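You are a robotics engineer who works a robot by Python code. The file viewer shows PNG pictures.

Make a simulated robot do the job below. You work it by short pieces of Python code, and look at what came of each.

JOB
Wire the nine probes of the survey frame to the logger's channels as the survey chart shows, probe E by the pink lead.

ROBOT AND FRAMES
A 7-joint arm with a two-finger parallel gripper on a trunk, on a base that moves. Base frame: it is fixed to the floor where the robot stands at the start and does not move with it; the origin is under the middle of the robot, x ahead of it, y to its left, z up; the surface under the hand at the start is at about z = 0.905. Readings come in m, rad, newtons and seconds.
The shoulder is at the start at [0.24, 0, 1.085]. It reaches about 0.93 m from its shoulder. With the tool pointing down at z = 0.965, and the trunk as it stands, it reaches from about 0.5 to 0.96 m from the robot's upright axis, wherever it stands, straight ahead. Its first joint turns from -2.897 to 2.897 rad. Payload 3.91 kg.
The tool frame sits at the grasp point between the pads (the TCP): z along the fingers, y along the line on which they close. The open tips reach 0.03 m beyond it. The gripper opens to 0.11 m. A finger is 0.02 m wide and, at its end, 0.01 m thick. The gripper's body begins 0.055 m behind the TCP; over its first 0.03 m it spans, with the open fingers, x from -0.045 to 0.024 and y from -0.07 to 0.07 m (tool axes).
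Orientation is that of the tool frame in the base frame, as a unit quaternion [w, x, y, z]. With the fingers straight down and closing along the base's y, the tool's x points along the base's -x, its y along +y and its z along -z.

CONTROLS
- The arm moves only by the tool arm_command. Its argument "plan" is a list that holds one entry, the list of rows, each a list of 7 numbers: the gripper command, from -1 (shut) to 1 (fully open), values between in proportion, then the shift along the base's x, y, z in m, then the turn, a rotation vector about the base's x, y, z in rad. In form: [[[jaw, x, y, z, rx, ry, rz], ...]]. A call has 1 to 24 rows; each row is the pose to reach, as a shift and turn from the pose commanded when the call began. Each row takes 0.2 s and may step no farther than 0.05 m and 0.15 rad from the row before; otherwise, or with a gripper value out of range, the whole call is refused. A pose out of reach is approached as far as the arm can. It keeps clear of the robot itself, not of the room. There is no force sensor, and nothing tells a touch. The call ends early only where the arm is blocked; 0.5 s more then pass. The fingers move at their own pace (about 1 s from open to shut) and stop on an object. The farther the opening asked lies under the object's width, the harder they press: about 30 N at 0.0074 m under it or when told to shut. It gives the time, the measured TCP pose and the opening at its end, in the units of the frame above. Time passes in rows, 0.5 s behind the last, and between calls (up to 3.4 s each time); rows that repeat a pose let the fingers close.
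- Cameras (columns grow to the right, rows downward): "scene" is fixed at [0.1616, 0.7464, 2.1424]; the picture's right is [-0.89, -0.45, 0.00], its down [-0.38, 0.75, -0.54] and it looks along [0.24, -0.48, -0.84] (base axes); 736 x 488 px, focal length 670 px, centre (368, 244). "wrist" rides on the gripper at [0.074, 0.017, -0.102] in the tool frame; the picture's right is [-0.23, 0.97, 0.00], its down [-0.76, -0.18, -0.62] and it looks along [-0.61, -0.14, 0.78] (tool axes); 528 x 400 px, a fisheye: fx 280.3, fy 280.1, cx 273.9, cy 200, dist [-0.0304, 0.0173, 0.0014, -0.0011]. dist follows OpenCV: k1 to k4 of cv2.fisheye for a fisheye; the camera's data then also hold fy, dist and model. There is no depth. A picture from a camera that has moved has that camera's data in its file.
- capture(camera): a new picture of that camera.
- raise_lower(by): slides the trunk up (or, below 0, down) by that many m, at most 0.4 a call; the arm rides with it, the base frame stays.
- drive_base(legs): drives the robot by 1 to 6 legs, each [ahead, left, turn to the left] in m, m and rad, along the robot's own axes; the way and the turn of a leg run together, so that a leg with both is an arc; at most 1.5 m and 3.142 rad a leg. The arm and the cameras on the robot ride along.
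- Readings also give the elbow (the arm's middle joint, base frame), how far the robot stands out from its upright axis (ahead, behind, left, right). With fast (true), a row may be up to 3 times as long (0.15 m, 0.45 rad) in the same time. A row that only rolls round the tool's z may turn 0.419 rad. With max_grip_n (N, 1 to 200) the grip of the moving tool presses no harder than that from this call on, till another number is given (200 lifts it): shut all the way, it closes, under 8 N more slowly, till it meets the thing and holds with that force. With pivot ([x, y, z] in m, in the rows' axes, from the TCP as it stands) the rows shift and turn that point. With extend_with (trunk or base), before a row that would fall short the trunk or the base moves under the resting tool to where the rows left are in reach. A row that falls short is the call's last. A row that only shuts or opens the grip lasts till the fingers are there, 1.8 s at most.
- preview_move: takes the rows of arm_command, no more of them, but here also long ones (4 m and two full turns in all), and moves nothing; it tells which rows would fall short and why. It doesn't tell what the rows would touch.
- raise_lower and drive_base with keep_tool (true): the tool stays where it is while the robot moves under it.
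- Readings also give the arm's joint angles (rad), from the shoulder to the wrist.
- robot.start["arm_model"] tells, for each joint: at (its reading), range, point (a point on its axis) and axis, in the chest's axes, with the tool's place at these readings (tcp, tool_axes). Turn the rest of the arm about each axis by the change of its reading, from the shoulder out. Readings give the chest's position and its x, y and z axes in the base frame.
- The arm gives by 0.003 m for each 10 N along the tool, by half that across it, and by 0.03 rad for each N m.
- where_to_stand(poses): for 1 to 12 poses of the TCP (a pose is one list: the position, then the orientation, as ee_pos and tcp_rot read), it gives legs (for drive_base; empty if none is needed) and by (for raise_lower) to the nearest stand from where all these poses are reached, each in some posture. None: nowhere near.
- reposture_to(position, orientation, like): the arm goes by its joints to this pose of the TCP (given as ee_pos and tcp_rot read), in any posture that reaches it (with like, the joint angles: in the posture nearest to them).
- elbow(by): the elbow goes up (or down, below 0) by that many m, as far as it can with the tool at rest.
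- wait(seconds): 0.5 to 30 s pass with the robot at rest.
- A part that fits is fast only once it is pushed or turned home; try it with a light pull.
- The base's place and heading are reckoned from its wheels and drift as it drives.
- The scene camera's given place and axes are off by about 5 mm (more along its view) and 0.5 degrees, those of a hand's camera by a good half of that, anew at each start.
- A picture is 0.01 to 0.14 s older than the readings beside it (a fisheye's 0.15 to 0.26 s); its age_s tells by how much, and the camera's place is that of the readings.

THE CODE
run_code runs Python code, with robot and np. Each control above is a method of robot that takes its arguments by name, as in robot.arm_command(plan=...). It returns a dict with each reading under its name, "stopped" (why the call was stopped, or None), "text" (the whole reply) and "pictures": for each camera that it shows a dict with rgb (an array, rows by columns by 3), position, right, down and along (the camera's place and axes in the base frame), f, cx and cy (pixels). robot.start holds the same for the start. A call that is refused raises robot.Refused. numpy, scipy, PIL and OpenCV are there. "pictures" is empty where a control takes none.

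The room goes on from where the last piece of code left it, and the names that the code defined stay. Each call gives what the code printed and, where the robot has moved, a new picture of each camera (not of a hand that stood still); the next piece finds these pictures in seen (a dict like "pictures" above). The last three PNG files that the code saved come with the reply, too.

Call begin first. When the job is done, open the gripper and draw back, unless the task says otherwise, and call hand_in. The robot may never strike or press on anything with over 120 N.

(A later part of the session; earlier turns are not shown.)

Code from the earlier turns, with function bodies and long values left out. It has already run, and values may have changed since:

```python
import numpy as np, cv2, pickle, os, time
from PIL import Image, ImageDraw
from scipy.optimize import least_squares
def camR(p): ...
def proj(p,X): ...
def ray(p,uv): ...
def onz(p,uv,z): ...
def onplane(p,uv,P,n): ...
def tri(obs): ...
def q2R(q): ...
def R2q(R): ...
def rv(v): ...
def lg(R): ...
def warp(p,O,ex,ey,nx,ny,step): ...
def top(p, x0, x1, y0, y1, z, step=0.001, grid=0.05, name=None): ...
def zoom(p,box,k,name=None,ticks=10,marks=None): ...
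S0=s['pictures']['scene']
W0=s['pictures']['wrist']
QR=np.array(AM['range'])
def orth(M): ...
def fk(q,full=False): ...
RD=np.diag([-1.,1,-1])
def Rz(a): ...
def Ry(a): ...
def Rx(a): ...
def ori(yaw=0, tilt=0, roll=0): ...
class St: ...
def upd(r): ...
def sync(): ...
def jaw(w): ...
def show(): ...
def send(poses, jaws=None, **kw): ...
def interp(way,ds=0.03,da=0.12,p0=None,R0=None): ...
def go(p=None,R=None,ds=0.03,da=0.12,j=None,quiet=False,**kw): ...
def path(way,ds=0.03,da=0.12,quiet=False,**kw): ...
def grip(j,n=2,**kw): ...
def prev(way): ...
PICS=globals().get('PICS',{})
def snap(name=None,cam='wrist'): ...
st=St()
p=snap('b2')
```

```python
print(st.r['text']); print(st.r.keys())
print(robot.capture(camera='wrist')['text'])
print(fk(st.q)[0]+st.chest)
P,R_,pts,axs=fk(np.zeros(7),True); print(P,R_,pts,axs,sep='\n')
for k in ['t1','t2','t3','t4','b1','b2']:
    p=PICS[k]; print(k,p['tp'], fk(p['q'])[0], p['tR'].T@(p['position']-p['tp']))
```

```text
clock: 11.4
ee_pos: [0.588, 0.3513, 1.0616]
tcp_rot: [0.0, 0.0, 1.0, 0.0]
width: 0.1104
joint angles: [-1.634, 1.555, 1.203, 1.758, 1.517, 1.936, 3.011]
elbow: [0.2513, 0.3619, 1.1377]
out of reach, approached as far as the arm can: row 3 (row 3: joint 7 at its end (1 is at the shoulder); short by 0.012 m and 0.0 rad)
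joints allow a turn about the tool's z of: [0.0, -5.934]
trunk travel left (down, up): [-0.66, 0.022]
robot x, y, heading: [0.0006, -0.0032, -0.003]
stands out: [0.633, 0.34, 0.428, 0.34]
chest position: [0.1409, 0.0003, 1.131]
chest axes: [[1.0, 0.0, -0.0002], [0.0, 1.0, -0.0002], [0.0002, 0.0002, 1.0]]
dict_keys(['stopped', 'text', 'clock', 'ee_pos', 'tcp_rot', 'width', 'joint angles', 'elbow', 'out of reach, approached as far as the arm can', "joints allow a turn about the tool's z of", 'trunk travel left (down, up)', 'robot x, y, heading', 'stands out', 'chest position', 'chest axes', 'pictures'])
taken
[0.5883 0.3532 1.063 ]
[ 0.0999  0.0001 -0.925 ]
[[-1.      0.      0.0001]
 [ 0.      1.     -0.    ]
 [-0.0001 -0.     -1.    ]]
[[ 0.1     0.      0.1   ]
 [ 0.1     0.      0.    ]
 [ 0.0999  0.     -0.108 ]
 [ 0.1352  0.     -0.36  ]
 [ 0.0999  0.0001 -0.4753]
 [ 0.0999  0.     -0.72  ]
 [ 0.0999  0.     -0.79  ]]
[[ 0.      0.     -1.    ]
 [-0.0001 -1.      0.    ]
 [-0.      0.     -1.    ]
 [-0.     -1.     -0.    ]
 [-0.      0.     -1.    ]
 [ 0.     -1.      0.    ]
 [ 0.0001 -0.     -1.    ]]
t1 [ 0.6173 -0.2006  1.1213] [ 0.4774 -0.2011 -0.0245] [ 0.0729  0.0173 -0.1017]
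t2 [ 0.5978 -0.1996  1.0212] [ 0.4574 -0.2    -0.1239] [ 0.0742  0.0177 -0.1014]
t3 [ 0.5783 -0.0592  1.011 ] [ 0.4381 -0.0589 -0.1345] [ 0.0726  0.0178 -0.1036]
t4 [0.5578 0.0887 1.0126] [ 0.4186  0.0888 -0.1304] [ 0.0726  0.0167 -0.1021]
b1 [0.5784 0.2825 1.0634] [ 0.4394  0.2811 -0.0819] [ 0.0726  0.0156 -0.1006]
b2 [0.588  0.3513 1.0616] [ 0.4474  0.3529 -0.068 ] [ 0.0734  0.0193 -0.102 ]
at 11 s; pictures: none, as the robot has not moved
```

```python
cmd={'t1':[0.62,-0.2,1.12],'t2':[0.60,-0.20,1.02],'t3':[0.58,-0.06,1.01],'t4':[0.56,0.09,1.01],'b1':[0.58,0.28,1.06]}
for k,c in cmd.items():
    p=PICS[k]; print(k,(p['position']-c)*1000, (p['tp']-c)*1000, np.degrees(lg(camR(p)@camR(W0).T)).round(3), np.degrees(lg(p['tR']@RD.T)).round(3))
print(os.listdir('pics')[:20]); 
print(RD.T@camR(W0))
print(robot.capture(camera='wrist')['taken'])
```

```text
t1 [-75.6  16.7 103. ] [-2.7 -0.6  1.3] [-0.106 -0.004 -0.11 ] [0. 0. 0.]
t2 [-76.4  18.1 102.6] [-2.2  0.4  1.2] [-0.058 -0.05  -0.084] [0. 0. 0.]
t3 [-74.5  19.  104.4] [-1.7  0.8  1. ] [-0.164 -0.096 -0.042] [-0.115 -0.115 -0.115]
t4 [-74.8  15.6 104.7] [-2.2 -1.3  2.6] [-0.239 -0.001 -0.016] [-0.115  0.     0.   ]
b1 [-74.2  18.3 104. ] [-1.6  2.5  3.4] [-0.068  0.111  0.012] [-0.115  0.     0.   ]
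['001_scene.png', '022_scene.json', '007_wrist.png', '020_wrist.png', '000_scene.png', '014_scene.json', '007_scene.png', '004_wrist.json', '009_wrist.png', '007_wrist.json', '021_wrist.json', '000_wrist.json', '000_scene.json', '004_wrist.png', '018_wrist.json', '001_wrist.json', '014_wrist.json', '001_wrist.png', '013_wrist.png', '014_scene.png']
[[-0.2265 -0.7618 -0.6069]
 [ 0.974  -0.1774 -0.1408]
 [-0.0004 -0.6231  0.7822]]
at 11 s; pictures: none, as the robot has not moved
```

```python
lib3=r'''
def ik(p,R,q0,chest=None,wreg=0.002):
    chest=st.chest if chest is None else chest
    def f(q):
        P,Rq=fk(q); return np.r_[(P+chest-p)*3,lg(Rq@R.T),wreg*(q-q0)]
    r=least_squares(f,np.clip(q0,QR[:,0]+1e-3,QR[:,1]-1e-3),bounds=(QR[:,0],QR[:,1]))
    return r.x,np.linalg.norm(r.fun[:6])
def send(poses,jaws=None,**kw):
    if jaws is None: jaws=[st.j]*len(poses)
    for k in range(0,len(poses),24):
        ch=poses[k:k+24]; js=jaws[k:k+24]
        rows=[[float(j)]+[float(v) for v in (p-st.cp)]+[float(v) for v in lg(R@st.cR.T)] for (p,R),j in zip(ch,js)]
        if np.abs(np.array(rows)[:,1:]).max()>0.02:
            t=robot.preview_move(plan=[rows])['text']
            if 'every row is in reach' not in t: raise RuntimeError('PREVIEW: '+t)
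        r=robot.arm_command(plan=[rows],**kw); upd(r); st.j=js[-1]
        extra=[k_ for k_ in r if k_ not in STD]
        if r.get('stopped') or any('reach' in k_ for k_ in extra):
            print('STOPPED:',r['text']); sync(); raise RuntimeError('stopped')
        if extra: print({k_:r[k_] for k_ in extra})
        st.cp=np.array(ch[-1][0],float); st.cR=ch[-1][1].copy()
    return True
STD=['stopped','text','clock','ee_pos','tcp_rot','width','joint angles','elbow',"joints allow a turn about the tool's z of",'trunk travel left (down, up)','robot x, y, heading','stands out','chest position','chest axes','pictures']
def snap(name=None,cam='wrist',wait=True):
    r=robot.capture(camera=cam); p=dict(r['pictures'][cam])
    p['tp']=st.p.copy(); p['tR']=st.R.copy(); p['w']=st.w; p['q']=st.q.copy(); p['cp']=st.cp.copy(); p['cR']=st.cR.copy(); p['chest']=st.chest.copy()
    p['pos0']=p['position'].copy(); p['R0']=camR(p)
    if name: PICS[name]=p
    return p
'''
open('lib3.py','w').write(lib3); exec(lib3)
sync()
go([0.58,0.30,1.15]); go([0.60,0.05,1.25])
for pos in [[0.60,0.05,1.25],[0.72,0.5,0.99],[0.54,0.5,0.99],[0.54,0.25,0.99],[0.6,-0.3,0.94],[0.52,-0.1,0.94]]:
    q,e=ik(np.array(pos),RD,np.array([0.3,1.7,-1.5,2,1.7,-1.7,1.2])); print(pos,q.round(2),round(e,4), (fk(q,True)[2][3]+st.chest).round(2))
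```

```text
t 12.7 p [0.5806 0.3012 1.1494] perr [ 0.6  1.2 -0.6] rerr [0. 0. 0.] w 0.1104 q [-1.66  1.83  1.19  1.79  1.22  1.87  2.91] elb [0.2419, 0.3482, 1.2381] stop None
t 15.0 p [0.5988 0.0539 1.2486] perr [-1.2  3.9 -1.4] rerr [0. 0. 0.] w 0.1104 q [-1.26  2.05  0.99  1.86  0.91  1.92  2.28] elb [0.3639, 0.2871, 1.3103] stop None
[0.6, 0.05, 1.25] [ 0.9   1.96 -0.93  1.86  2.18 -2.01  1.22] 0.0 [ 0.46 -0.24  1.28]
[0.72, 0.5, 0.99] [-0.43  1.67 -1.56  0.74  1.63 -1.65  1.18] 0.0 [0.55 0.18 1.17]
[0.54, 0.5, 0.99] [-0.3   1.69 -1.53  1.44  1.68 -1.62  1.75] 0.0 [0.57 0.14 1.17]
[0.54, 0.25, 0.99] [ 0.41  1.69 -1.45  2.18  1.74 -1.6   1.78] 0.0 [ 0.58 -0.11  1.18]
[0.6, -0.3, 0.94] [ 1.66  1.58 -1.54  1.92  1.59 -1.6   0.27] 0.0 [ 0.24 -0.36  1.13]
[0.52, -0.1, 0.94] [ 1.58  1.56 -1.51  2.49  1.61 -1.62  0.9 ] 0.0 [ 0.27 -0.36  1.13]
at 15 s; pictures: scene, wrist
```

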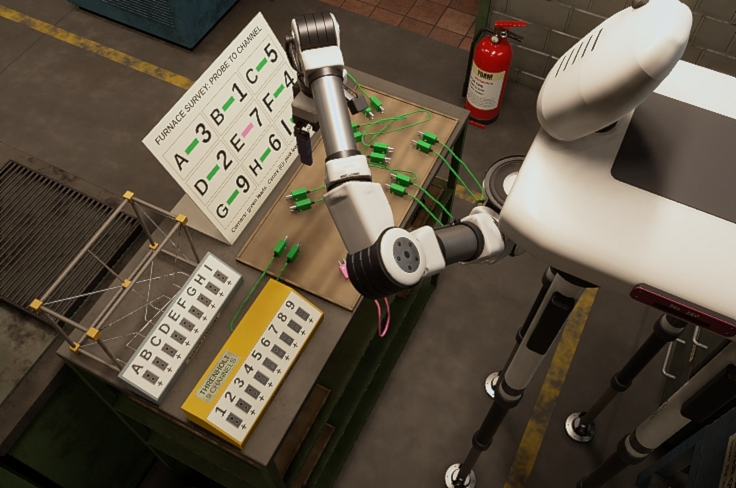

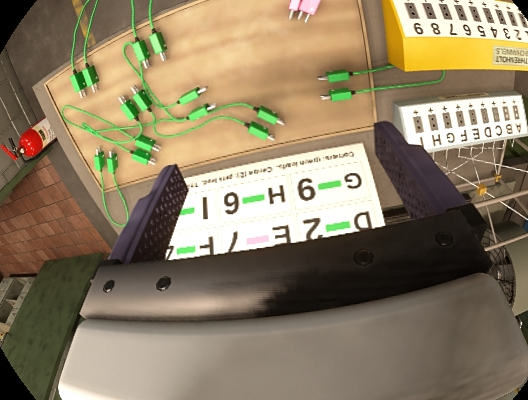

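```python
tp=np.array([0.60,0.05,1.25]); tR=ori(0,15)
q,e=ik(tp,tR,np.array([0.9,1.9,-1.1,1.86,2.1,-1.8,1.2])); print(q,e)
try:
    r=robot.reposture_to(position=tp.tolist(),orientation=R2q(tR),like=q.tolist()); upd(r); st.cp=tp; st.cR=tR; print(r['text']); show()
except robot.Refused as ex: print('refused',ex)
```

```text
[ 1.02    1.9938 -0.8732  2.0109  2.0359 -1.8495  1.203 ] 1.5718991370343773e-06
refused it found no way there; nothing moved
at 15 s; pictures: scene, wrist
```

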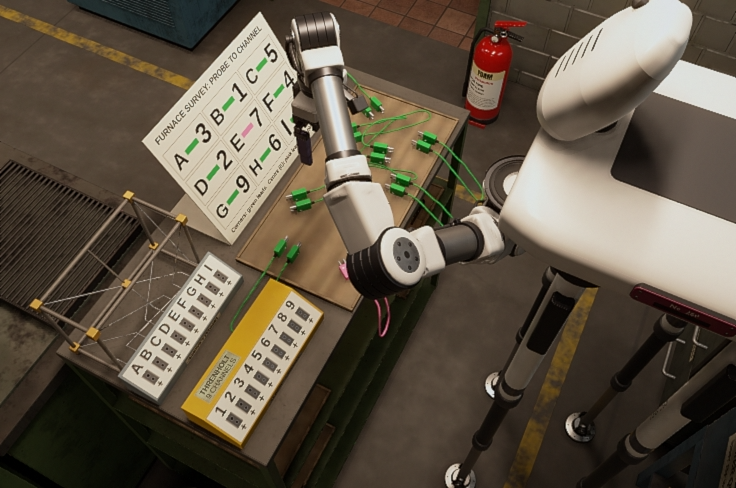

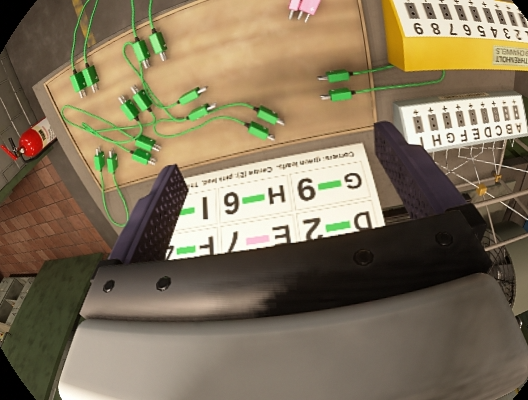

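```python
qa=st.q.copy(); qb=q.copy()
qm=np.array([-0.1,1.85,0.05,1.1,1.5,0.0,1.7])
qs=[qa+(qm-qa)*t for t in np.linspace(0,1,5)[1:]]+[qm+(qb-qm)*t for t in np.linspace(0,1,5)[1:]]
for qq in qs:
    P,R_,pts,_=fk(qq,True); print(qq.round(2),'tcp',(P+st.chest).round(2),'elb',(pts[3]+st.chest).round(2),'wr',(pts[5]+st.chest).round(2))
```

```text
[-0.97  2.    0.75  1.67  1.06  1.44  2.13] tcp [ 0.67 -0.1   1.4 ] elb [0.44 0.25 1.3 ] wr [0.58 0.02 1.54]
[-0.68  1.95  0.52  1.48  1.2   0.96  1.99] tcp [ 0.65 -0.17  1.61] elb [0.5  0.19 1.29] wr [0.57 0.02 1.6 ]
[-0.39  1.9   0.28  1.29  1.35  0.48  1.84] tcp [ 0.64 -0.1   1.78] elb [0.55 0.12 1.28] wr [0.6  0.04 1.63]
[-0.1   1.85  0.05  1.1   1.5   0.    1.7 ] tcp [0.72 0.02 1.81] elb [0.57 0.03 1.26] wr [0.68 0.03 1.61]
[ 0.18  1.89 -0.18  1.33  1.63 -0.46  1.58] tcp [0.6  0.13 1.79] elb [ 0.57 -0.05  1.27] wr [0.59 0.01 1.63]
[ 0.46  1.92 -0.41  1.56  1.77 -0.92  1.45] tcp [0.58 0.23 1.64] elb [ 0.54 -0.13  1.28] wr [0.54 0.03 1.61]
[ 0.74  1.96 -0.64  1.78  1.9  -1.39  1.33] tcp [0.62 0.2  1.43] elb [ 0.49 -0.2   1.29] wr [0.53 0.06 1.54]
[ 1.02  1.99 -0.87  2.01  2.04 -1.85  1.2 ] tcp [0.6  0.05 1.25] elb [ 0.43 -0.26  1.3 ] wr [0.55 0.05 1.45]
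at 15 s; pictures: none, as the robot has not moved
```

```python
def goq(qq):
    P,R_=fk(qq); P=P+st.chest
    r=robot.reposture_to(position=P.tolist(),orientation=R2q(R_),like=[float(v) for v in qq]); upd(r); st.cp=P; st.cR=R_; show()
for qq in qs:
    try: goq(qq)
    except robot.Refused as ex: print('refused',ex); break
print(st.r['text'])
```

```text
t 16.3 p [ 0.6694 -0.1022  1.4008] perr [-0.0422 -0.3332 -0.0507] rerr [0.13 0.18 0.41] w 0.1104 q [-1.    2.03  0.78  1.67  1.02  1.4   2.15] elb [0.4293, 0.2502, 1.3127] stop None
t 17.6 p [ 0.6535 -0.1689  1.6114] perr [ 0.6168 -0.8691  0.2277] rerr [ 0.35  0.16 -0.02] w 0.1104 q [-0.68  1.95  0.52  1.48  1.2   0.96  1.99] elb [0.5025, 0.1896, 1.2934] stop None
t 18.9 p [ 0.6436 -0.0977  1.7758] perr [ 1.0305  0.9747 -0.7987] rerr [-0.04 -0.04 -0.34] w 0.1104 q [-0.4   1.9   0.3   1.29  1.32  0.46  1.86] elb [0.5496, 0.1162, 1.2799] stop None
t 20.2 p [0.718  0.0206 1.8124] perr [-1.0184 -1.5854  0.2121] rerr [ 0.22 -0.11  0.12] w 0.1104 q [-0.08  1.85  0.02  1.09  1.38  0.02  1.86] elb [0.5783, 0.027, 1.2639] stop None
t 21.5 p [0.5988 0.1299 1.7947] perr [ 0.8654  0.9764 -0.5641] rerr [ 0.16  0.09 -0.26] w 0.1104 q [ 0.18  1.89 -0.18  1.33  1.62 -0.46  1.58] elb [0.5696, -0.0547, 1.2711] stop None
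t 22.8 p [0.5849 0.225  1.641 ] perr [ 1.3324 -0.8694 -0.5254] rerr [ 0.15 -0.18  0.06] w 0.1104 q [ 0.42  1.9  -0.39  1.56  1.73 -0.96  1.45] elb [0.548, -0.1226, 1.2785] stop None
t 24.6 p [0.6179 0.1989 1.4264] perr [-0.4491 -0.5354  0.1966] rerr [-0.04 -0.03  0.16] w 0.1104 q [ 0.88  2.05 -0.71  1.79  2.05 -1.24  1.26] elb [0.4519, -0.2227, 1.3244] stop None
t 26.1 p [0.6007 0.049  1.252 ] perr [ 0.7996 -0.6002  1.6   ] rerr [0.1  0.3  0.13] w 0.1104 q [ 1.    1.97 -0.86  2.01  2.02 -1.87  1.22] elb [0.4386, -0.2568, 1.2939] stop None
clock: 26.1
ee_pos: [0.6007, 0.049, 1.252]
tcp_rot: [0.128, -0.001, 0.992, 0.001]
width: 0.1104
joint angles: [1.004, 1.972, -0.864, 2.012, 2.025, -1.873, 1.215]
elbow: [0.4386, -0.2568, 1.2939]
trunk travel left (down, up): [-0.645, 0.038]
robot x, y, heading: [0.0006, -0.0032, -0.003]
stands out: [0.628, 0.34, 0.34, 0.34]
chest position: [0.1409, -0.0001, 1.131]
chest axes: [[1.0, 0.0, 0.0], [0.0, 1.0, 0.0], [0.0, 0.0, 1.0]]
at 26 s; pictures: scene, wrist
```

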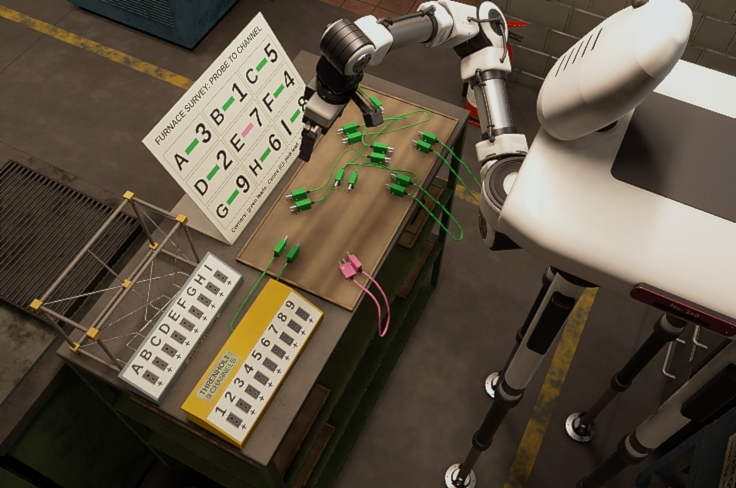

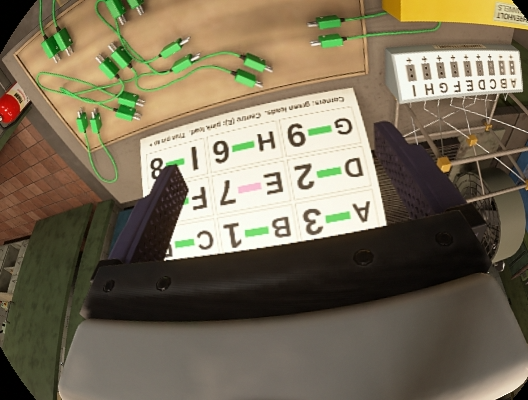

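```python
def settle(t=0.6):
    r=robot.wait(seconds=t); upd(r)
go([0.60,0.25,1.12],ori(0,10))
views=[([0.60,0.30,1.04],ori(0,10)),([0.60,0.45,1.04],ori(0,10)),([0.57,0.38,1.02],ori(0,25)),([0.58,0.38,1.04],ori(-40,10)),([0.58,0.38,1.04],ori(35,10)),
       ([0.68,0.46,1.04],ori(0,15)),([0.68,0.30,1.04],ori(0,15)),([0.71,0.38,1.02],ori(0,25)),([0.66,0.38,1.08],ori(0,-5))]
ims=[]
for i,(P,R_) in enumerate(views):
    go(P,R_); settle(); p=snap('c%d'%i); ims.append(p['rgb'][:270])
Image.fromarray(np.vstack([np.hstack(ims[i:i+3]) for i in (0,3,6)])).save('a.png')
```

```text
t 28.2 p [0.5984 0.252  1.1192] perr [-1.6  2.  -0.8] rerr [-0.    0.02  0.  ] w 0.1104 q [ 0.43  1.96 -1.29  1.98  1.86 -1.67  1.62] elb [0.5517, -0.1051, 1.2751] stop None
t 29.4 p [0.5965 0.301  1.0392] perr [-3.5  1.  -0.8] rerr [-0.11 -0.1  -0.01] w 0.1104 q [ 0.28  1.89 -1.48  1.98  1.73 -1.55  1.71] elb [0.5764, -0.0599, 1.2498] stop None
t 31.5 p [0.6008 0.4524 1.0408] perr [0.8 2.4 0.8] rerr [-0.23  0.02 -0.02] w 0.1104 q [-0.17  1.86 -1.59  1.53  1.69 -1.59  1.69] elb [0.5737, 0.0913, 1.2355] stop None
t 33.1 p [0.5724 0.3803 1.0209] perr [2.4 0.3 0.9] rerr [0.34 0.04 0.07] w 0.1104 q [ 0.01  1.91 -1.59  1.96  1.47 -1.58  1.96] elb [0.5782, 0.0346, 1.2483] stop None
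t 35.4 p [0.5799 0.38   1.04  ] perr [-0.1  0.   0. ] rerr [-0.13  0.03 -0.05] w 0.1104 q [-0.02  1.85 -1.52  1.72  1.74 -1.71  2.44] elb [0.586, 0.0421, 1.231] stop None
t 38.6 p [0.5798 0.3801 1.0402] perr [-0.2  0.1  0.2] rerr [ 0.2  -0.28 -0.17] w 0.1104 q [ 0.09  1.76 -1.43  1.86  1.63 -1.58  1.17] elb [0.5901, 0.0012, 1.2064] stop None
t 40.9 p [0.679  0.4605 1.0402] perr [-1.   0.5  0.2] rerr [-0.01  0.07  0.11] w 0.1104 q [-0.2   1.8  -1.57  1.32  1.53 -1.62  1.52] elb [0.5795, 0.1047, 1.2128] stop None
t 43.1 p [0.6797 0.3025 1.0406] perr [-0.3  2.5  0.6] rerr [ 0.1  -0.17  0.13] w 0.1104 q [ 0.26  1.8  -1.48  1.81  1.55 -1.6   1.55] elb [0.5851, -0.057, 1.219] stop None
t 44.7 p [0.709  0.3814 1.0185] perr [-1.   1.4 -1.5] rerr [-0.11 -0.07 -0.02] w 0.1104 q [ 0.04  1.81 -1.61  1.63  1.37 -1.53  1.6 ] elb [0.5913, 0.022, 1.2141] stop None
t 46.7 p [0.6597 0.3804 1.0797] perr [-0.3  0.4 -0.3] rerr [0.   0.04 0.11] w 0.1104 q [-0.01  1.78 -1.41  1.38  1.84 -1.78  1.44] elb [0.5923, 0.0397, 1.208] stop None
at 47 s; pictures: scene, wrist, a.png
```

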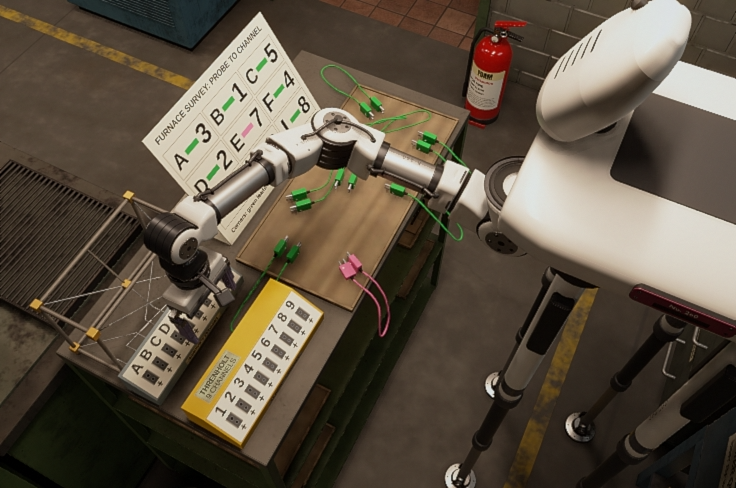

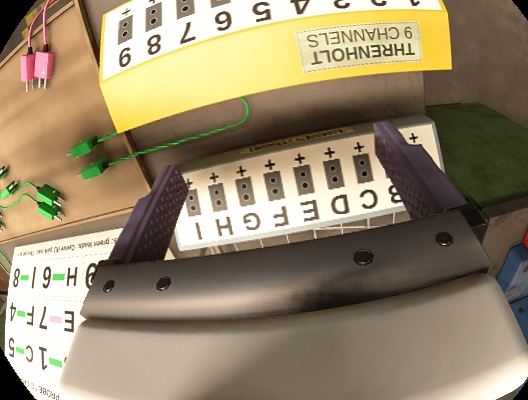

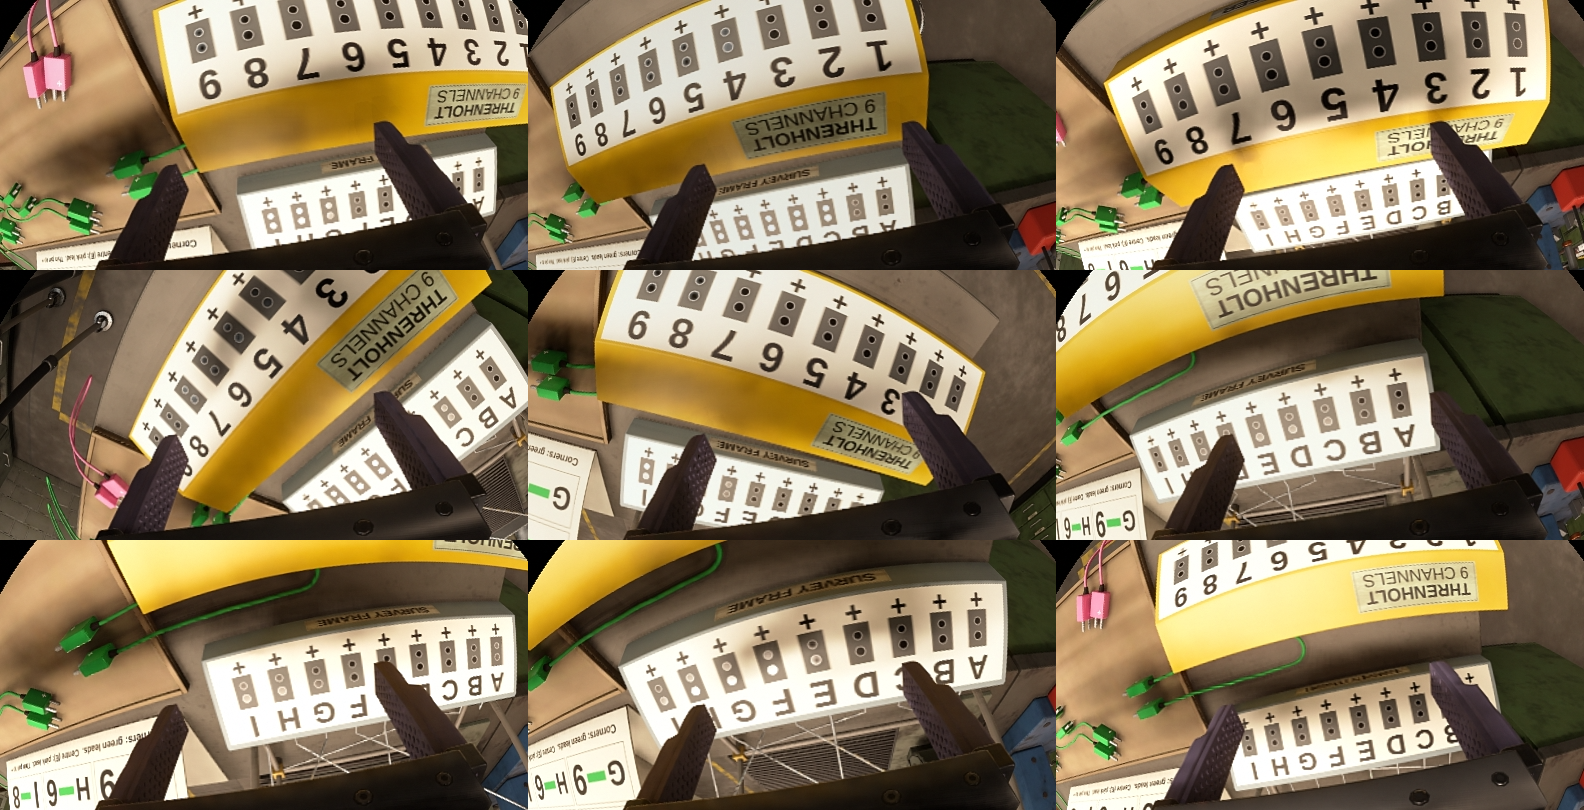

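```python
def sc(u,v): return np.array([100+(u+.5)/4.5-.5,230+(v+.5)/4.5-.5])
P_=PICS
print('L9c',tri([(P_['b1'],[247.5,68.2]),(P_['b2'],[161,84]),(S0,sc(911,378)),(P_['c2'],[87,111])]))
print('L1c',tri([(S0,sc(605,856)),(P_['c2'],[461,38]),(P_['c4'],[429,122])]))
print('L9 digit',tri([(P_['b1'],[255,106]),(P_['b2'],[166.5,119]),(S0,sc(853,337)),(P_['c2'],[108,153]),(P_['c4'],[110,55])]))
print('PI c',tri([(S0,sc(544,208)),(P_['c6'],[244,152]),(P_['c7'],[133,152]),(P_['c0'],[272,220])]))
print('PA c',tri([(S0,sc(228,661)),(P_['c6'],[496,110]),(P_['c7'],[449,87]),(P_['c5'],[341,130]),(P_['c1'],[356,202])]))
print('PA letter',tri([(S0,sc(168,626)),(P_['c6'],[497,141]),(P_['c7'],[449,127]),(P_['c5'],[347,165])]))
```

```text
L9c (array([0.543 , 0.271 , 0.9518]), [array([2.5, 0.2]), array([0.4, 0.8]), array([ 2.5, -0.6]), array([3.6, 1.5])])
L1c (array([0.5495, 0.5134, 0.9479]), [array([1. , 0.1]), array([ 1.1, -2.8]), array([-1.8,  3.4])])
L9 digit (array([0.5707, 0.2707, 0.9663]), [array([2.7, 1.1]), array([0.7, 2.1]), array([ 2.7, -0.6]), array([ 0.7, -0.6]), array([1.8, 1.3])])
PI c (array([0.7381, 0.2707, 0.9467]), [array([ 1.8, -0.4]), array([1.2, 0.5]), array([3.7, 0.8]), array([-0.6, -0. ])])
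PA c (array([0.7341, 0.5133, 0.9472]), [array([ 1.9, -0.3]), array([-1.8,  1.3]), array([-0.6,  0.3]), array([2.3, 0.8]), array([ 2.4, -0.3])])
PA letter (array([0.7608, 0.5149, 0.9624]), [array([ 0.8, -0.9]), array([-1.5,  0.6]), array([ 0.8, -1.6]), array([3.4, 0.5])])
at 47 s; pictures: none, as the robot has not moved
```

```python
th=np.radians(30); U=np.array([np.cos(th),0,np.sin(th)]); N=np.array([-np.sin(th),0,np.cos(th)])
CL=np.array([0.544,0.392,0.949]); CP=np.array([0.736,0.392,0.947])
def rect(p,C,step=0.0003,w=0.30,lo=0.045,hi=0.055,U=U,V=np.array([0,1.,0])):
    return warp(p,C+V*w/2+U*hi,-V,-U,int(w/step),int((lo+hi)/step),step)
Image.fromarray(np.vstack([rect(PICS[k],CL) for k in ['b2','c2','c4']])).save('a.png')
Image.fromarray(np.vstack([rect(PICS[k],CP) for k in ['c6','c7','c8']])).save('b.png')
zoom(PICS['c2'],(190,10,350,110),7,'c.png');
```

```text
at 47 s; pictures: a.png, b.png, c.png
```

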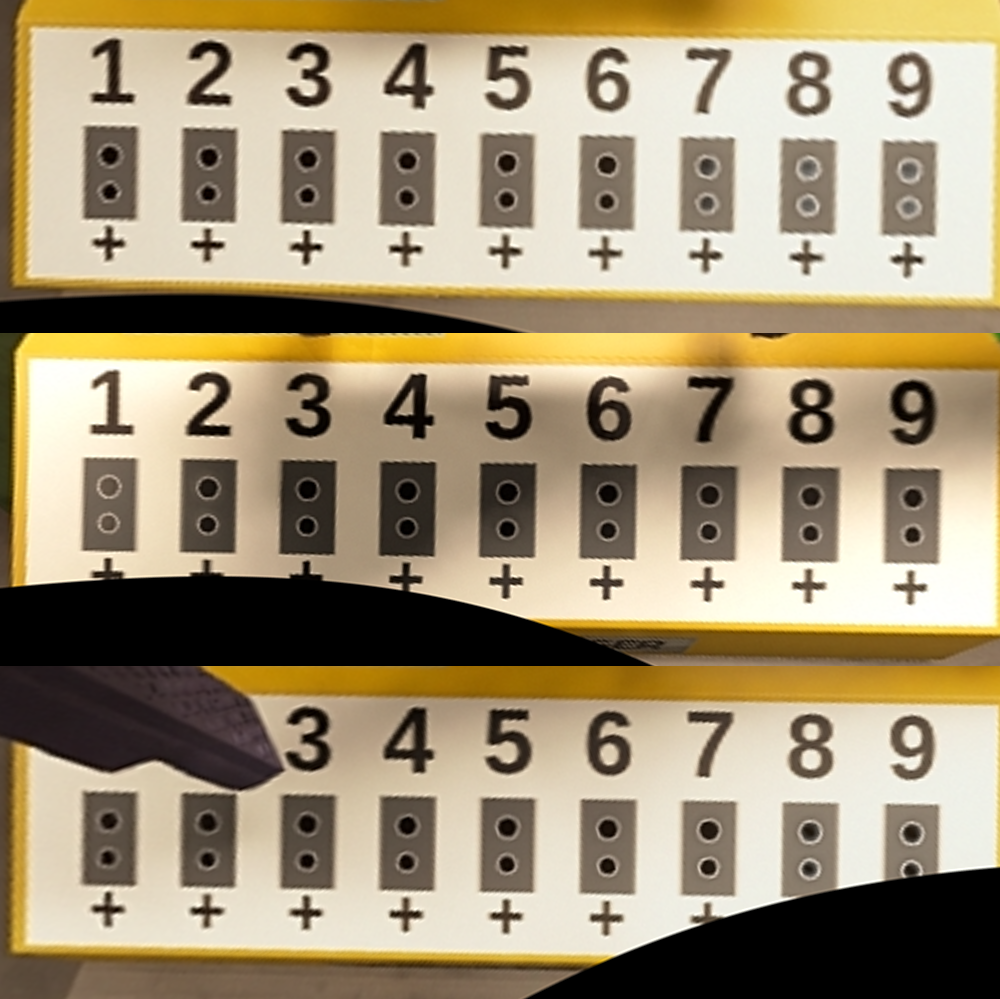

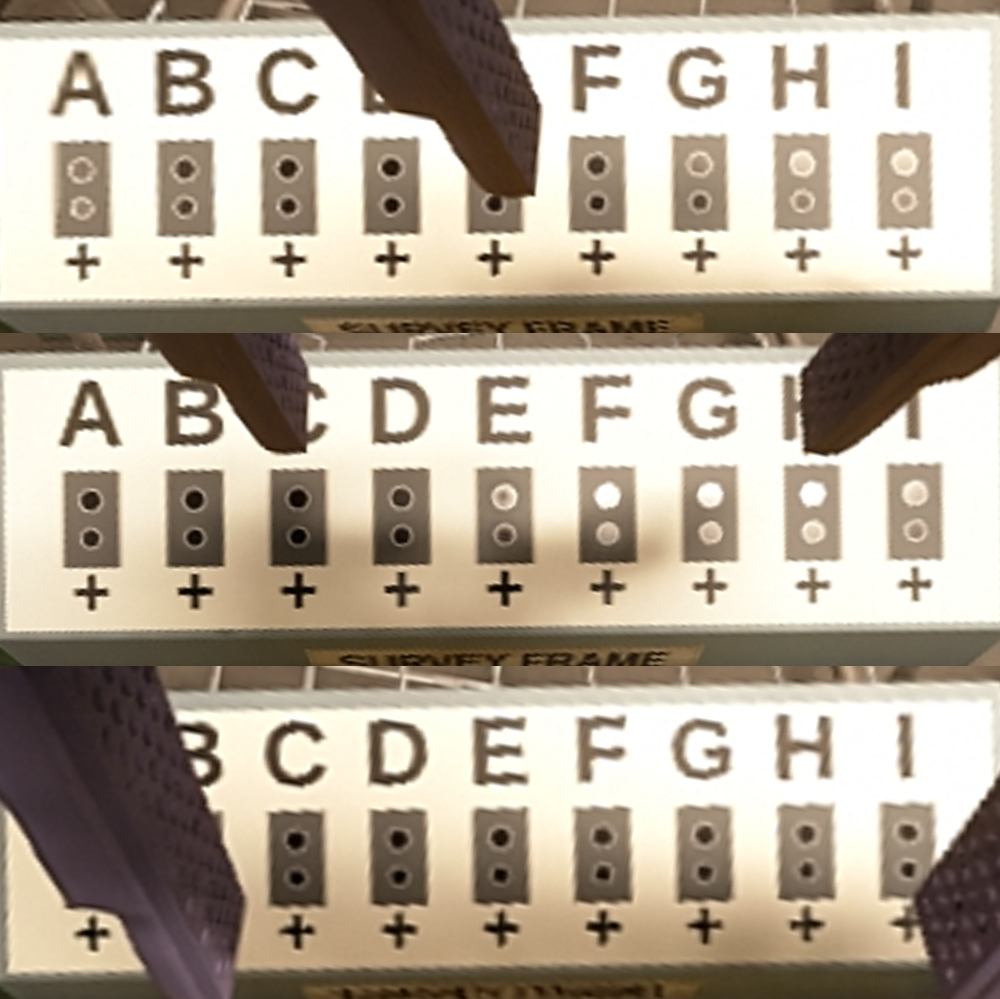

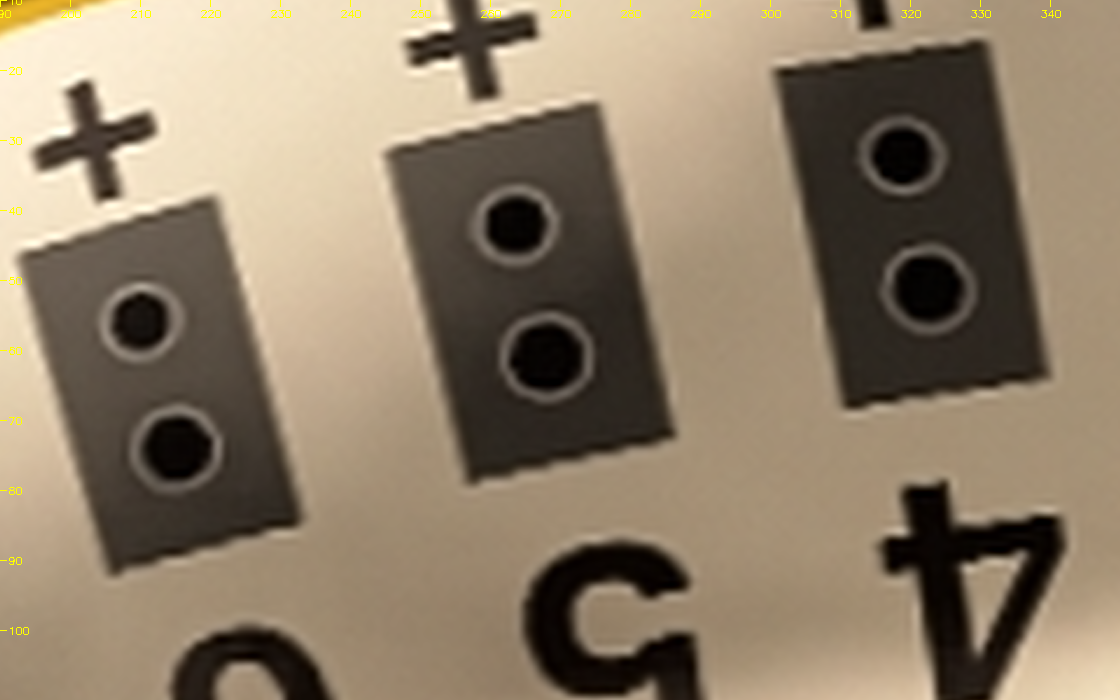

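```python
lib4=r'''
from scipy import ndimage as ndi
def panel_feats(p,C,Rp,dbg=False,tol=0.006):
    # Rp columns: U (upslope), V (left), N
    U_,V_=Rp[:,0],Rp[:,1]; step=0.00025; w=0.29; hi=0.048; lo=0.034
    nx,ny=int(w/step),int((lo+hi)/step); O=C+V_*w/2+U_*hi
    im=warp(p,O,-V_,-U_,nx,ny,step).astype(np.float32)
    g=cv2.GaussianBlur(im.mean(2),(0,0),1.0)
    wh=cv2.morphologyEx(g,cv2.MORPH_CLOSE,np.ones((5,85),np.uint8)); wh=cv2.GaussianBlur(wh,(0,0),3)
    r=g/(wh+1)
    m=ndi.binary_fill_holes(r<0.76)
    lab,n=ndi.label(m); out=[]
    for k,sl in enumerate(ndi.find_objects(lab)):
        mk=lab[sl]==k+1; A=mk.sum()*step**2*1e6
        h_=(sl[0].stop-sl[0].start)*step*1e3; w_=(sl[1].stop-sl[1].start)*step*1e3
        if sl[0].start==0 or sl[1].start==0 or sl[0].stop==ny or sl[1].stop==nx: continue
        jj,ii=np.nonzero(mk); ci=ii.mean()+sl[1].start; cj=jj.mean()+sl[0].start
        u=hi-cj*step; v=w/2-ci*step; i=int(round(4-v/0.03))
        if not 0<=i<9 or abs(v-(4-i)*0.03)>tol: continue
        typ=None
        if abs(u)<tol and 26<h_<31 and 15<w_<19.5 and A>0.88*h_*w_: typ='r'
        elif abs(u+0.0212)<tol and 8.5<h_<12.5 and 8.5<w_<12.5 and A<60: typ='p'
        elif abs(u-0.030)<tol and 17<h_<23 and w_<21:
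            typ='g'; ci=(sl[1].start+sl[1].stop-1)/2; cj=(sl[0].start+sl[0].stop-1)/2
        if typ is None: continue
        X=O-V_*ci*step-U_*cj*step; uv=proj(p,X)[0]
        # keep off the picture's rim
        cs=proj(p,[O-V_*a*step-U_*b*step for a in (sl[1].start,sl[1].stop) for b in (sl[0].start,sl[0].stop)])
        if cs.min()<2 or cs[:,0].max()>p['rgb'].shape[1]-3 or cs[:,1].max()>p['rgb'].shape[0]-3: continue
        out.append((typ,i,uv,(u,v,h_,w_)))
    return out
'''
open('lib4.py','w').write(lib4); exec(lib4)
RP0=np.array([U,[0,1,0],N]).T
PAN={'L':[np.array([0.5445,0.391,0.949]),Rz(-0.9)@RP0],'P':[np.array([0.736,0.392,0.9455]),Rz(0.5)@RP0]}
keys=['b1','b2']+['c%d'%i for i in range(9)]
FE={}
for k in keys:
    for b in 'LP':
        FE[k,b]=panel_feats(PICS[k],*PAN[b]); print(k,b,''.join(sorted(f[0] for f in FE[k,b])), np.mean([f[3][2:] for f in FE[k,b] if f[0]=='r'],0) if any(f[0]=='r' for f in FE[k,b]) else '')
```

```text
b1 L gggggggggppppppppprrrrrrrrr [28.8333 17.0278]
b1 P pppppr [28.75 16.5 ]
b2 L gggggggggppppppppprrrrrrrrr [28.6111 16.6667]
b2 P ppppppp 
c0 L ggggggggprr [28.625 16.625]
c0 P ppppppprrrrrr [29.4167 16.7083]
c1 L gggggggggppppprrrrrrr [28.4643 16.5714]
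c1 P ppppppprrrrrrr [29.3571 16.7143]
c2 L ggggggggppppprrrrrrrrr [28.7222 17.1667]
c2 P gggggggppppprrrrr [28.95 16.25]
c3 L ggggggppppprrrr [28.8125 17.125 ]
c3 P ggggpppppprrrrr [29.1  16.55]
c4 L gggggggpppppprrrrrrr [28.6429 16.9286]
c4 P ggppppppprrrrr [28.9  16.95]
c5 L g 
c5 P ggggggppppppppprrrrrrr [29.4643 16.8214]
c6 L  
c6 P ggggggpppppppprrrrrrrr [29.4062 17.0312]
c7 L  
c7 P ggggggppppppppprrrrrrrrr [29.4722 17.3333]
c8 L ggggpr [29.  16.5]
c8 P ggggggggpppppprrrrrr [29.7917 17.7083]
at 47 s; pictures: none, as the robot has not moved
```

```python
TC0=np.array([0.074,0.017,-0.102]); RC0=RD.T@camR(W0)
print(np.mean([PICS[k]['tR'].T@(PICS[k]['pos0']-PICS[k]['tp']) for k in PICS],0), np.std([PICS[k]['tR'].T@(PICS[k]['pos0']-PICS[k]['tp']) for k in PICS],0))
print(np.array([np.degrees(lg((PICS[k]['tR'].T@PICS[k]['R0'])@RC0.T)) for k in PICS]).mean(0))
def ba(keys,freec=True):
    nk=len(keys)
    def unpack(x):
        pan={}
        for n,b in enumerate('LP'): pan[b]=(PAN[b][0]+x[6*n:6*n+3]*1e-3, rv(x[6*n+3:6*n+6]*1e-2)@PAN[b][1])
        return pan,x[12:18],x[18:24],x[24:60].reshape(2,9,2),x[60:].reshape(nk,6)
    def cam(k,he,d,ex):
        p=PICS[k]; Rt=p['R0']@RC0.T
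        R=rv(d[3:]*1e-2)@Rt@rv(he[3:]*1e-2)@RC0; pos=p['pos0']+Rt@he[:3]*1e-3+d[:3]*1e-3
        c=dict(p); c.update(position=pos,right=R[:,0],down=R[:,1],along=R[:,2],cx=273.9+ex[2],cy=200+ex[3],f=280.3+ex[4],fy=280.1+ex[4]); return c
    def f(x,ret=False):
        pan,he,ex,gl,ds=unpack(x); res=[]
        for n,k in enumerate(keys):
            c=cam(k,he,ds[n],ex)
            for m,b in enumerate('LP'):
                if not FE[k,b]: continue
                C,R=pan[b]; X=[]; uv=[]; wt=[]
                for typ,i,o,_ in FE[k,b]:
                    v=(4-i)*(0.03+ex[0]*1e-3); u=0
                    if typ=='p': u=-0.0212+ex[1]*1e-3
                    if typ=='g': u=0.030+gl[m,i,0]*1e-3; v+=gl[m,i,1]*1e-3
                    X.append(C+R[:,0]*u+R[:,1]*v); uv.append(o); wt.append(0.5 if typ=='g' else 1)
                res.append(((proj(c,X)-uv)*np.array(wt)[:,None]).ravel()/0.2)
        res=np.concatenate(res)
        if ret: return res*0.2
        return np.r_[res,he[:3]/3,he[3:]/0.6,gl.ravel()/2,ex[0]/0.3,ex[2:4]/(0.7 if freec else 1e-3),ex[4]/(0.5 if freec else 1e-3),ex[5],(ds[:,:3]/0.8).ravel(),(ds[:,3:]/0.15).ravel()]
    r=least_squares(f,np.zeros(60+6*nk),loss='soft_l1')
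    pan,he,ex,gl,ds=unpack(r.x); cov=np.linalg.inv(r.jac.T@r.jac); sd=np.sqrt(np.diag(cov))
    print('rms',np.sqrt(np.mean(f(r.x,True)**2)),'he',he,'sd',sd[12:18],'ex',ex)
    for b in 'LP': print(b,pan[b][0],pan[b][1][:,0],pan[b][1][:,1],'slope',np.degrees(np.arccos(pan[b][1][2,2])))
    print('sd pan',sd[:12])
    for n,k in enumerate(keys):
        c=cam(k,he,ds[n],ex); Rt=camR(c)@(rv(he[3:]*1e-2)@RC0).T; tp=c['position']-Rt@(TC0+he[:3]*1e-3)
        p=PICS[k]
        print(k,ds[n,:3].round(1),np.degrees(ds[n,3:]*1e-2).round(2),'vs meas',((tp-p['tp'])*1e3).round(1),*(['vs cmd',((tp-p['cp'])*1e3).round(1),np.degrees(lg(Rt@p['cR'].T)).round(2),'vs fk',((tp-fk(p['q'])[0]-p['chest'])*1e3).round(1)] if 'cp' in p else []))
    return pan,he,ex,gl,ds
out=ba(keys)
```

```text
[ 0.0732  0.0177 -0.102 ] [0.0007 0.0009 0.0006]
[0.0386 0.0317 0.0516]
rms 0.10354176987059464 he [ 0.809  -0.7994 -0.7517 -0.6001 -0.4381 -0.194 ] sd [1.0196 0.9381 1.5187 0.25   0.212  0.2845] ex [-0.0648  0.0515  1.491   0.037   0.2592  0.    ]
L [0.5448 0.3894 0.9517] [ 0.8651 -0.0151  0.5013] [ 0.0178  0.9998 -0.0006] slope 30.08735441787868
P [0.7313 0.3908 0.952 ] [0.8659 0.0095 0.5002] [-0.0108  0.9999 -0.0004] slope 30.01014324213801
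sd pan [0.9985 0.9657 1.6613 0.2079 0.2973 0.2603 1.0507 1.0104 1.6386 0.1977 0.4325 0.2653]
b1 [ 0.1  1.3 -0.4] [-0.05 -0.   -0.09] vs meas [ 1.3 -0.2 -1.9]
b2 [-0.  -0.3  1.3] [ 0.03 -0.03  0.08] vs meas [0.5 1.8 1.3]
c0 [ 0.2 -0.5 -0.6] [0.01 0.06 0.01] vs meas [ 1.9  1.  -0.1] vs cmd [-1.5  1.6 -0.5] [-0.1   0.02 -0.05] vs fk [ 1.4  0.3 -0.9]
c1 [-0.2  0.2  1.2] [0.01 0.02 0.03] vs meas [-0.4  0.7  0.6] vs cmd [ 2.   2.3 -0.4] [-0.12  0.05 -0.05] vs fk [ 0.6 -0.2  0.8]
c2 [-0.2  0.   0.7] [ 0.01 -0.05  0.05] vs meas [-0.4  1.   0.7] vs cmd [2.2 1.7 1.3] [0.24 0.22 0.02] vs fk [ 0.6  0.9 -0.9]
c3 [ 0.2  0.6 -0.7] [ 0.02 -0.02 -0.02] vs meas [1.4 0.2 0.2] vs cmd [1.4 0.2 0.1] [-0.07 -0.04  0.07] vs fk [ 0.8 -0.8  0.3]
c4 [ 0.   0.4 -0.2] [0.03 0.03 0.04] vs meas [1.  0.9 0. ] vs cmd [0.6 1.2 0.1] [ 0.12 -0.19 -0.29] vs fk [-0.4  0.5 -0.7]
c5 [ 0.3 -1.  -0.1] [-0.06 -0.01 -0.05] vs meas [1.1 0.3 0.1] vs cmd [0.1 0.6 0.1] [-0.02 -0.1   0.01] vs fk [-0.4 -0.   0.3]
c6 [ 0.1 -0.4 -0.4] [-0.01  0.    0.  ] vs meas [-0.2 -0.2 -0.3] vs cmd [-0.4  2.7  0.6] [-0.02 -0.1   0.05] vs fk [ 0.   0.8 -0.6]
c7 [-0.4  0.4  0.2] [-0.   -0.01  0.  ] vs meas [ 0.5  0.7 -0.4] vs cmd [ 0.1  1.1 -0.1] [0.15 0.02 0.03] vs fk [0.5 0.4 0.8]
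c8 [-0.2 -0.4  0. ] [-0.02  0.   -0.05] vs meas [ 0.8  1.4 -0.3] vs cmd [-0.2  1.   0.8] [-0.01 -0.06 -0.05] vs fk [ 0.9  0.7 -0.2]
at 47 s; pictures: none, as the robot has not moved
```

```python
pan,he,ex,gl,ds=out
for b in 'LP': PAN[b]=[pan[b][0].copy(),pan[b][1].copy()]
lib5=r'''
def fix(p):
    Rt=p['R0']@RC0.T; R=Rt@rv(HE[3:]*1e-2)@RC0
    p.update(position=p['pos0']+Rt@HE[:3]*1e-3,right=R[:,0],down=R[:,1],along=R[:,2],cx=273.9+EX[2],cy=200+EX[3],f=280.3+EX[4],fy=280.1+EX[4]); return p
def snap(name=None,cam='wrist'):
    r=robot.capture(camera=cam); p=dict(r['pictures'][cam])
    p['tp']=st.p.copy(); p['tR']=st.R.copy(); p['w']=st.w; p['q']=st.q.copy(); p['cp']=st.cp.copy(); p['cR']=st.cR.copy(); p['chest']=st.chest.copy()
    p['pos0']=p['position'].copy(); p['R0']=camR(p)
    if cam=='wrist': fix(p)
    if name: PICS[name]=p
    return p
def toolof(p):
    Rt=camR(p)@RCT.T; return p['position']-Rt@TCT,Rt
'''
open('lib5.py','w').write(lib5); exec(lib5)
HE=he.copy(); EX=ex.copy(); GL=gl.copy()
TCT=np.array([0.0735,0.0174,-0.102])+HE[:3]*1e-3; RCT=rv(HE[3:]*1e-2)@RC0
for k in PICS: fix(PICS[k])
zoom(PICS['t3'],(110,10,220,120),9,'a.png')
zoom(PICS['t4'],(260,0,360,100),9,'b.png')
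go([0.62,0.38,1.12],ori(0,45)); settle(); p=snap('f1'); go([0.62,0.26,1.10],ori(20,45)); settle(); p2=snap('f2')
Image.fromarray(np.vstack([zoom(p,(60,60,528,280),2.4,ticks=20),zoom(p2,(60,60,528,280),2.4,ticks=20)])).save('c.png')
```

```text
t 49.3 p [0.6204 0.38   1.121 ] perr [0.4 0.  1. ] rerr [ 0.15 -0.18 -0.06] w 0.1104 q [ 0.02  2.01 -1.5   1.94  1.26 -1.74  1.88] elb [0.5678, 0.0272, 1.2841] stop None
t 51.4 p [0.6191 0.2607 1.1004] perr [-0.9  0.7  0.4] rerr [ 0.35 -0.1  -0.03] w 0.1104 q [ 0.52  1.84 -1.31  2.36  1.15 -1.52  1.54] elb [0.5564, -0.1421, 1.2355] stop None
at 52 s; pictures: scene, wrist, a.png, b.png, c.png
```

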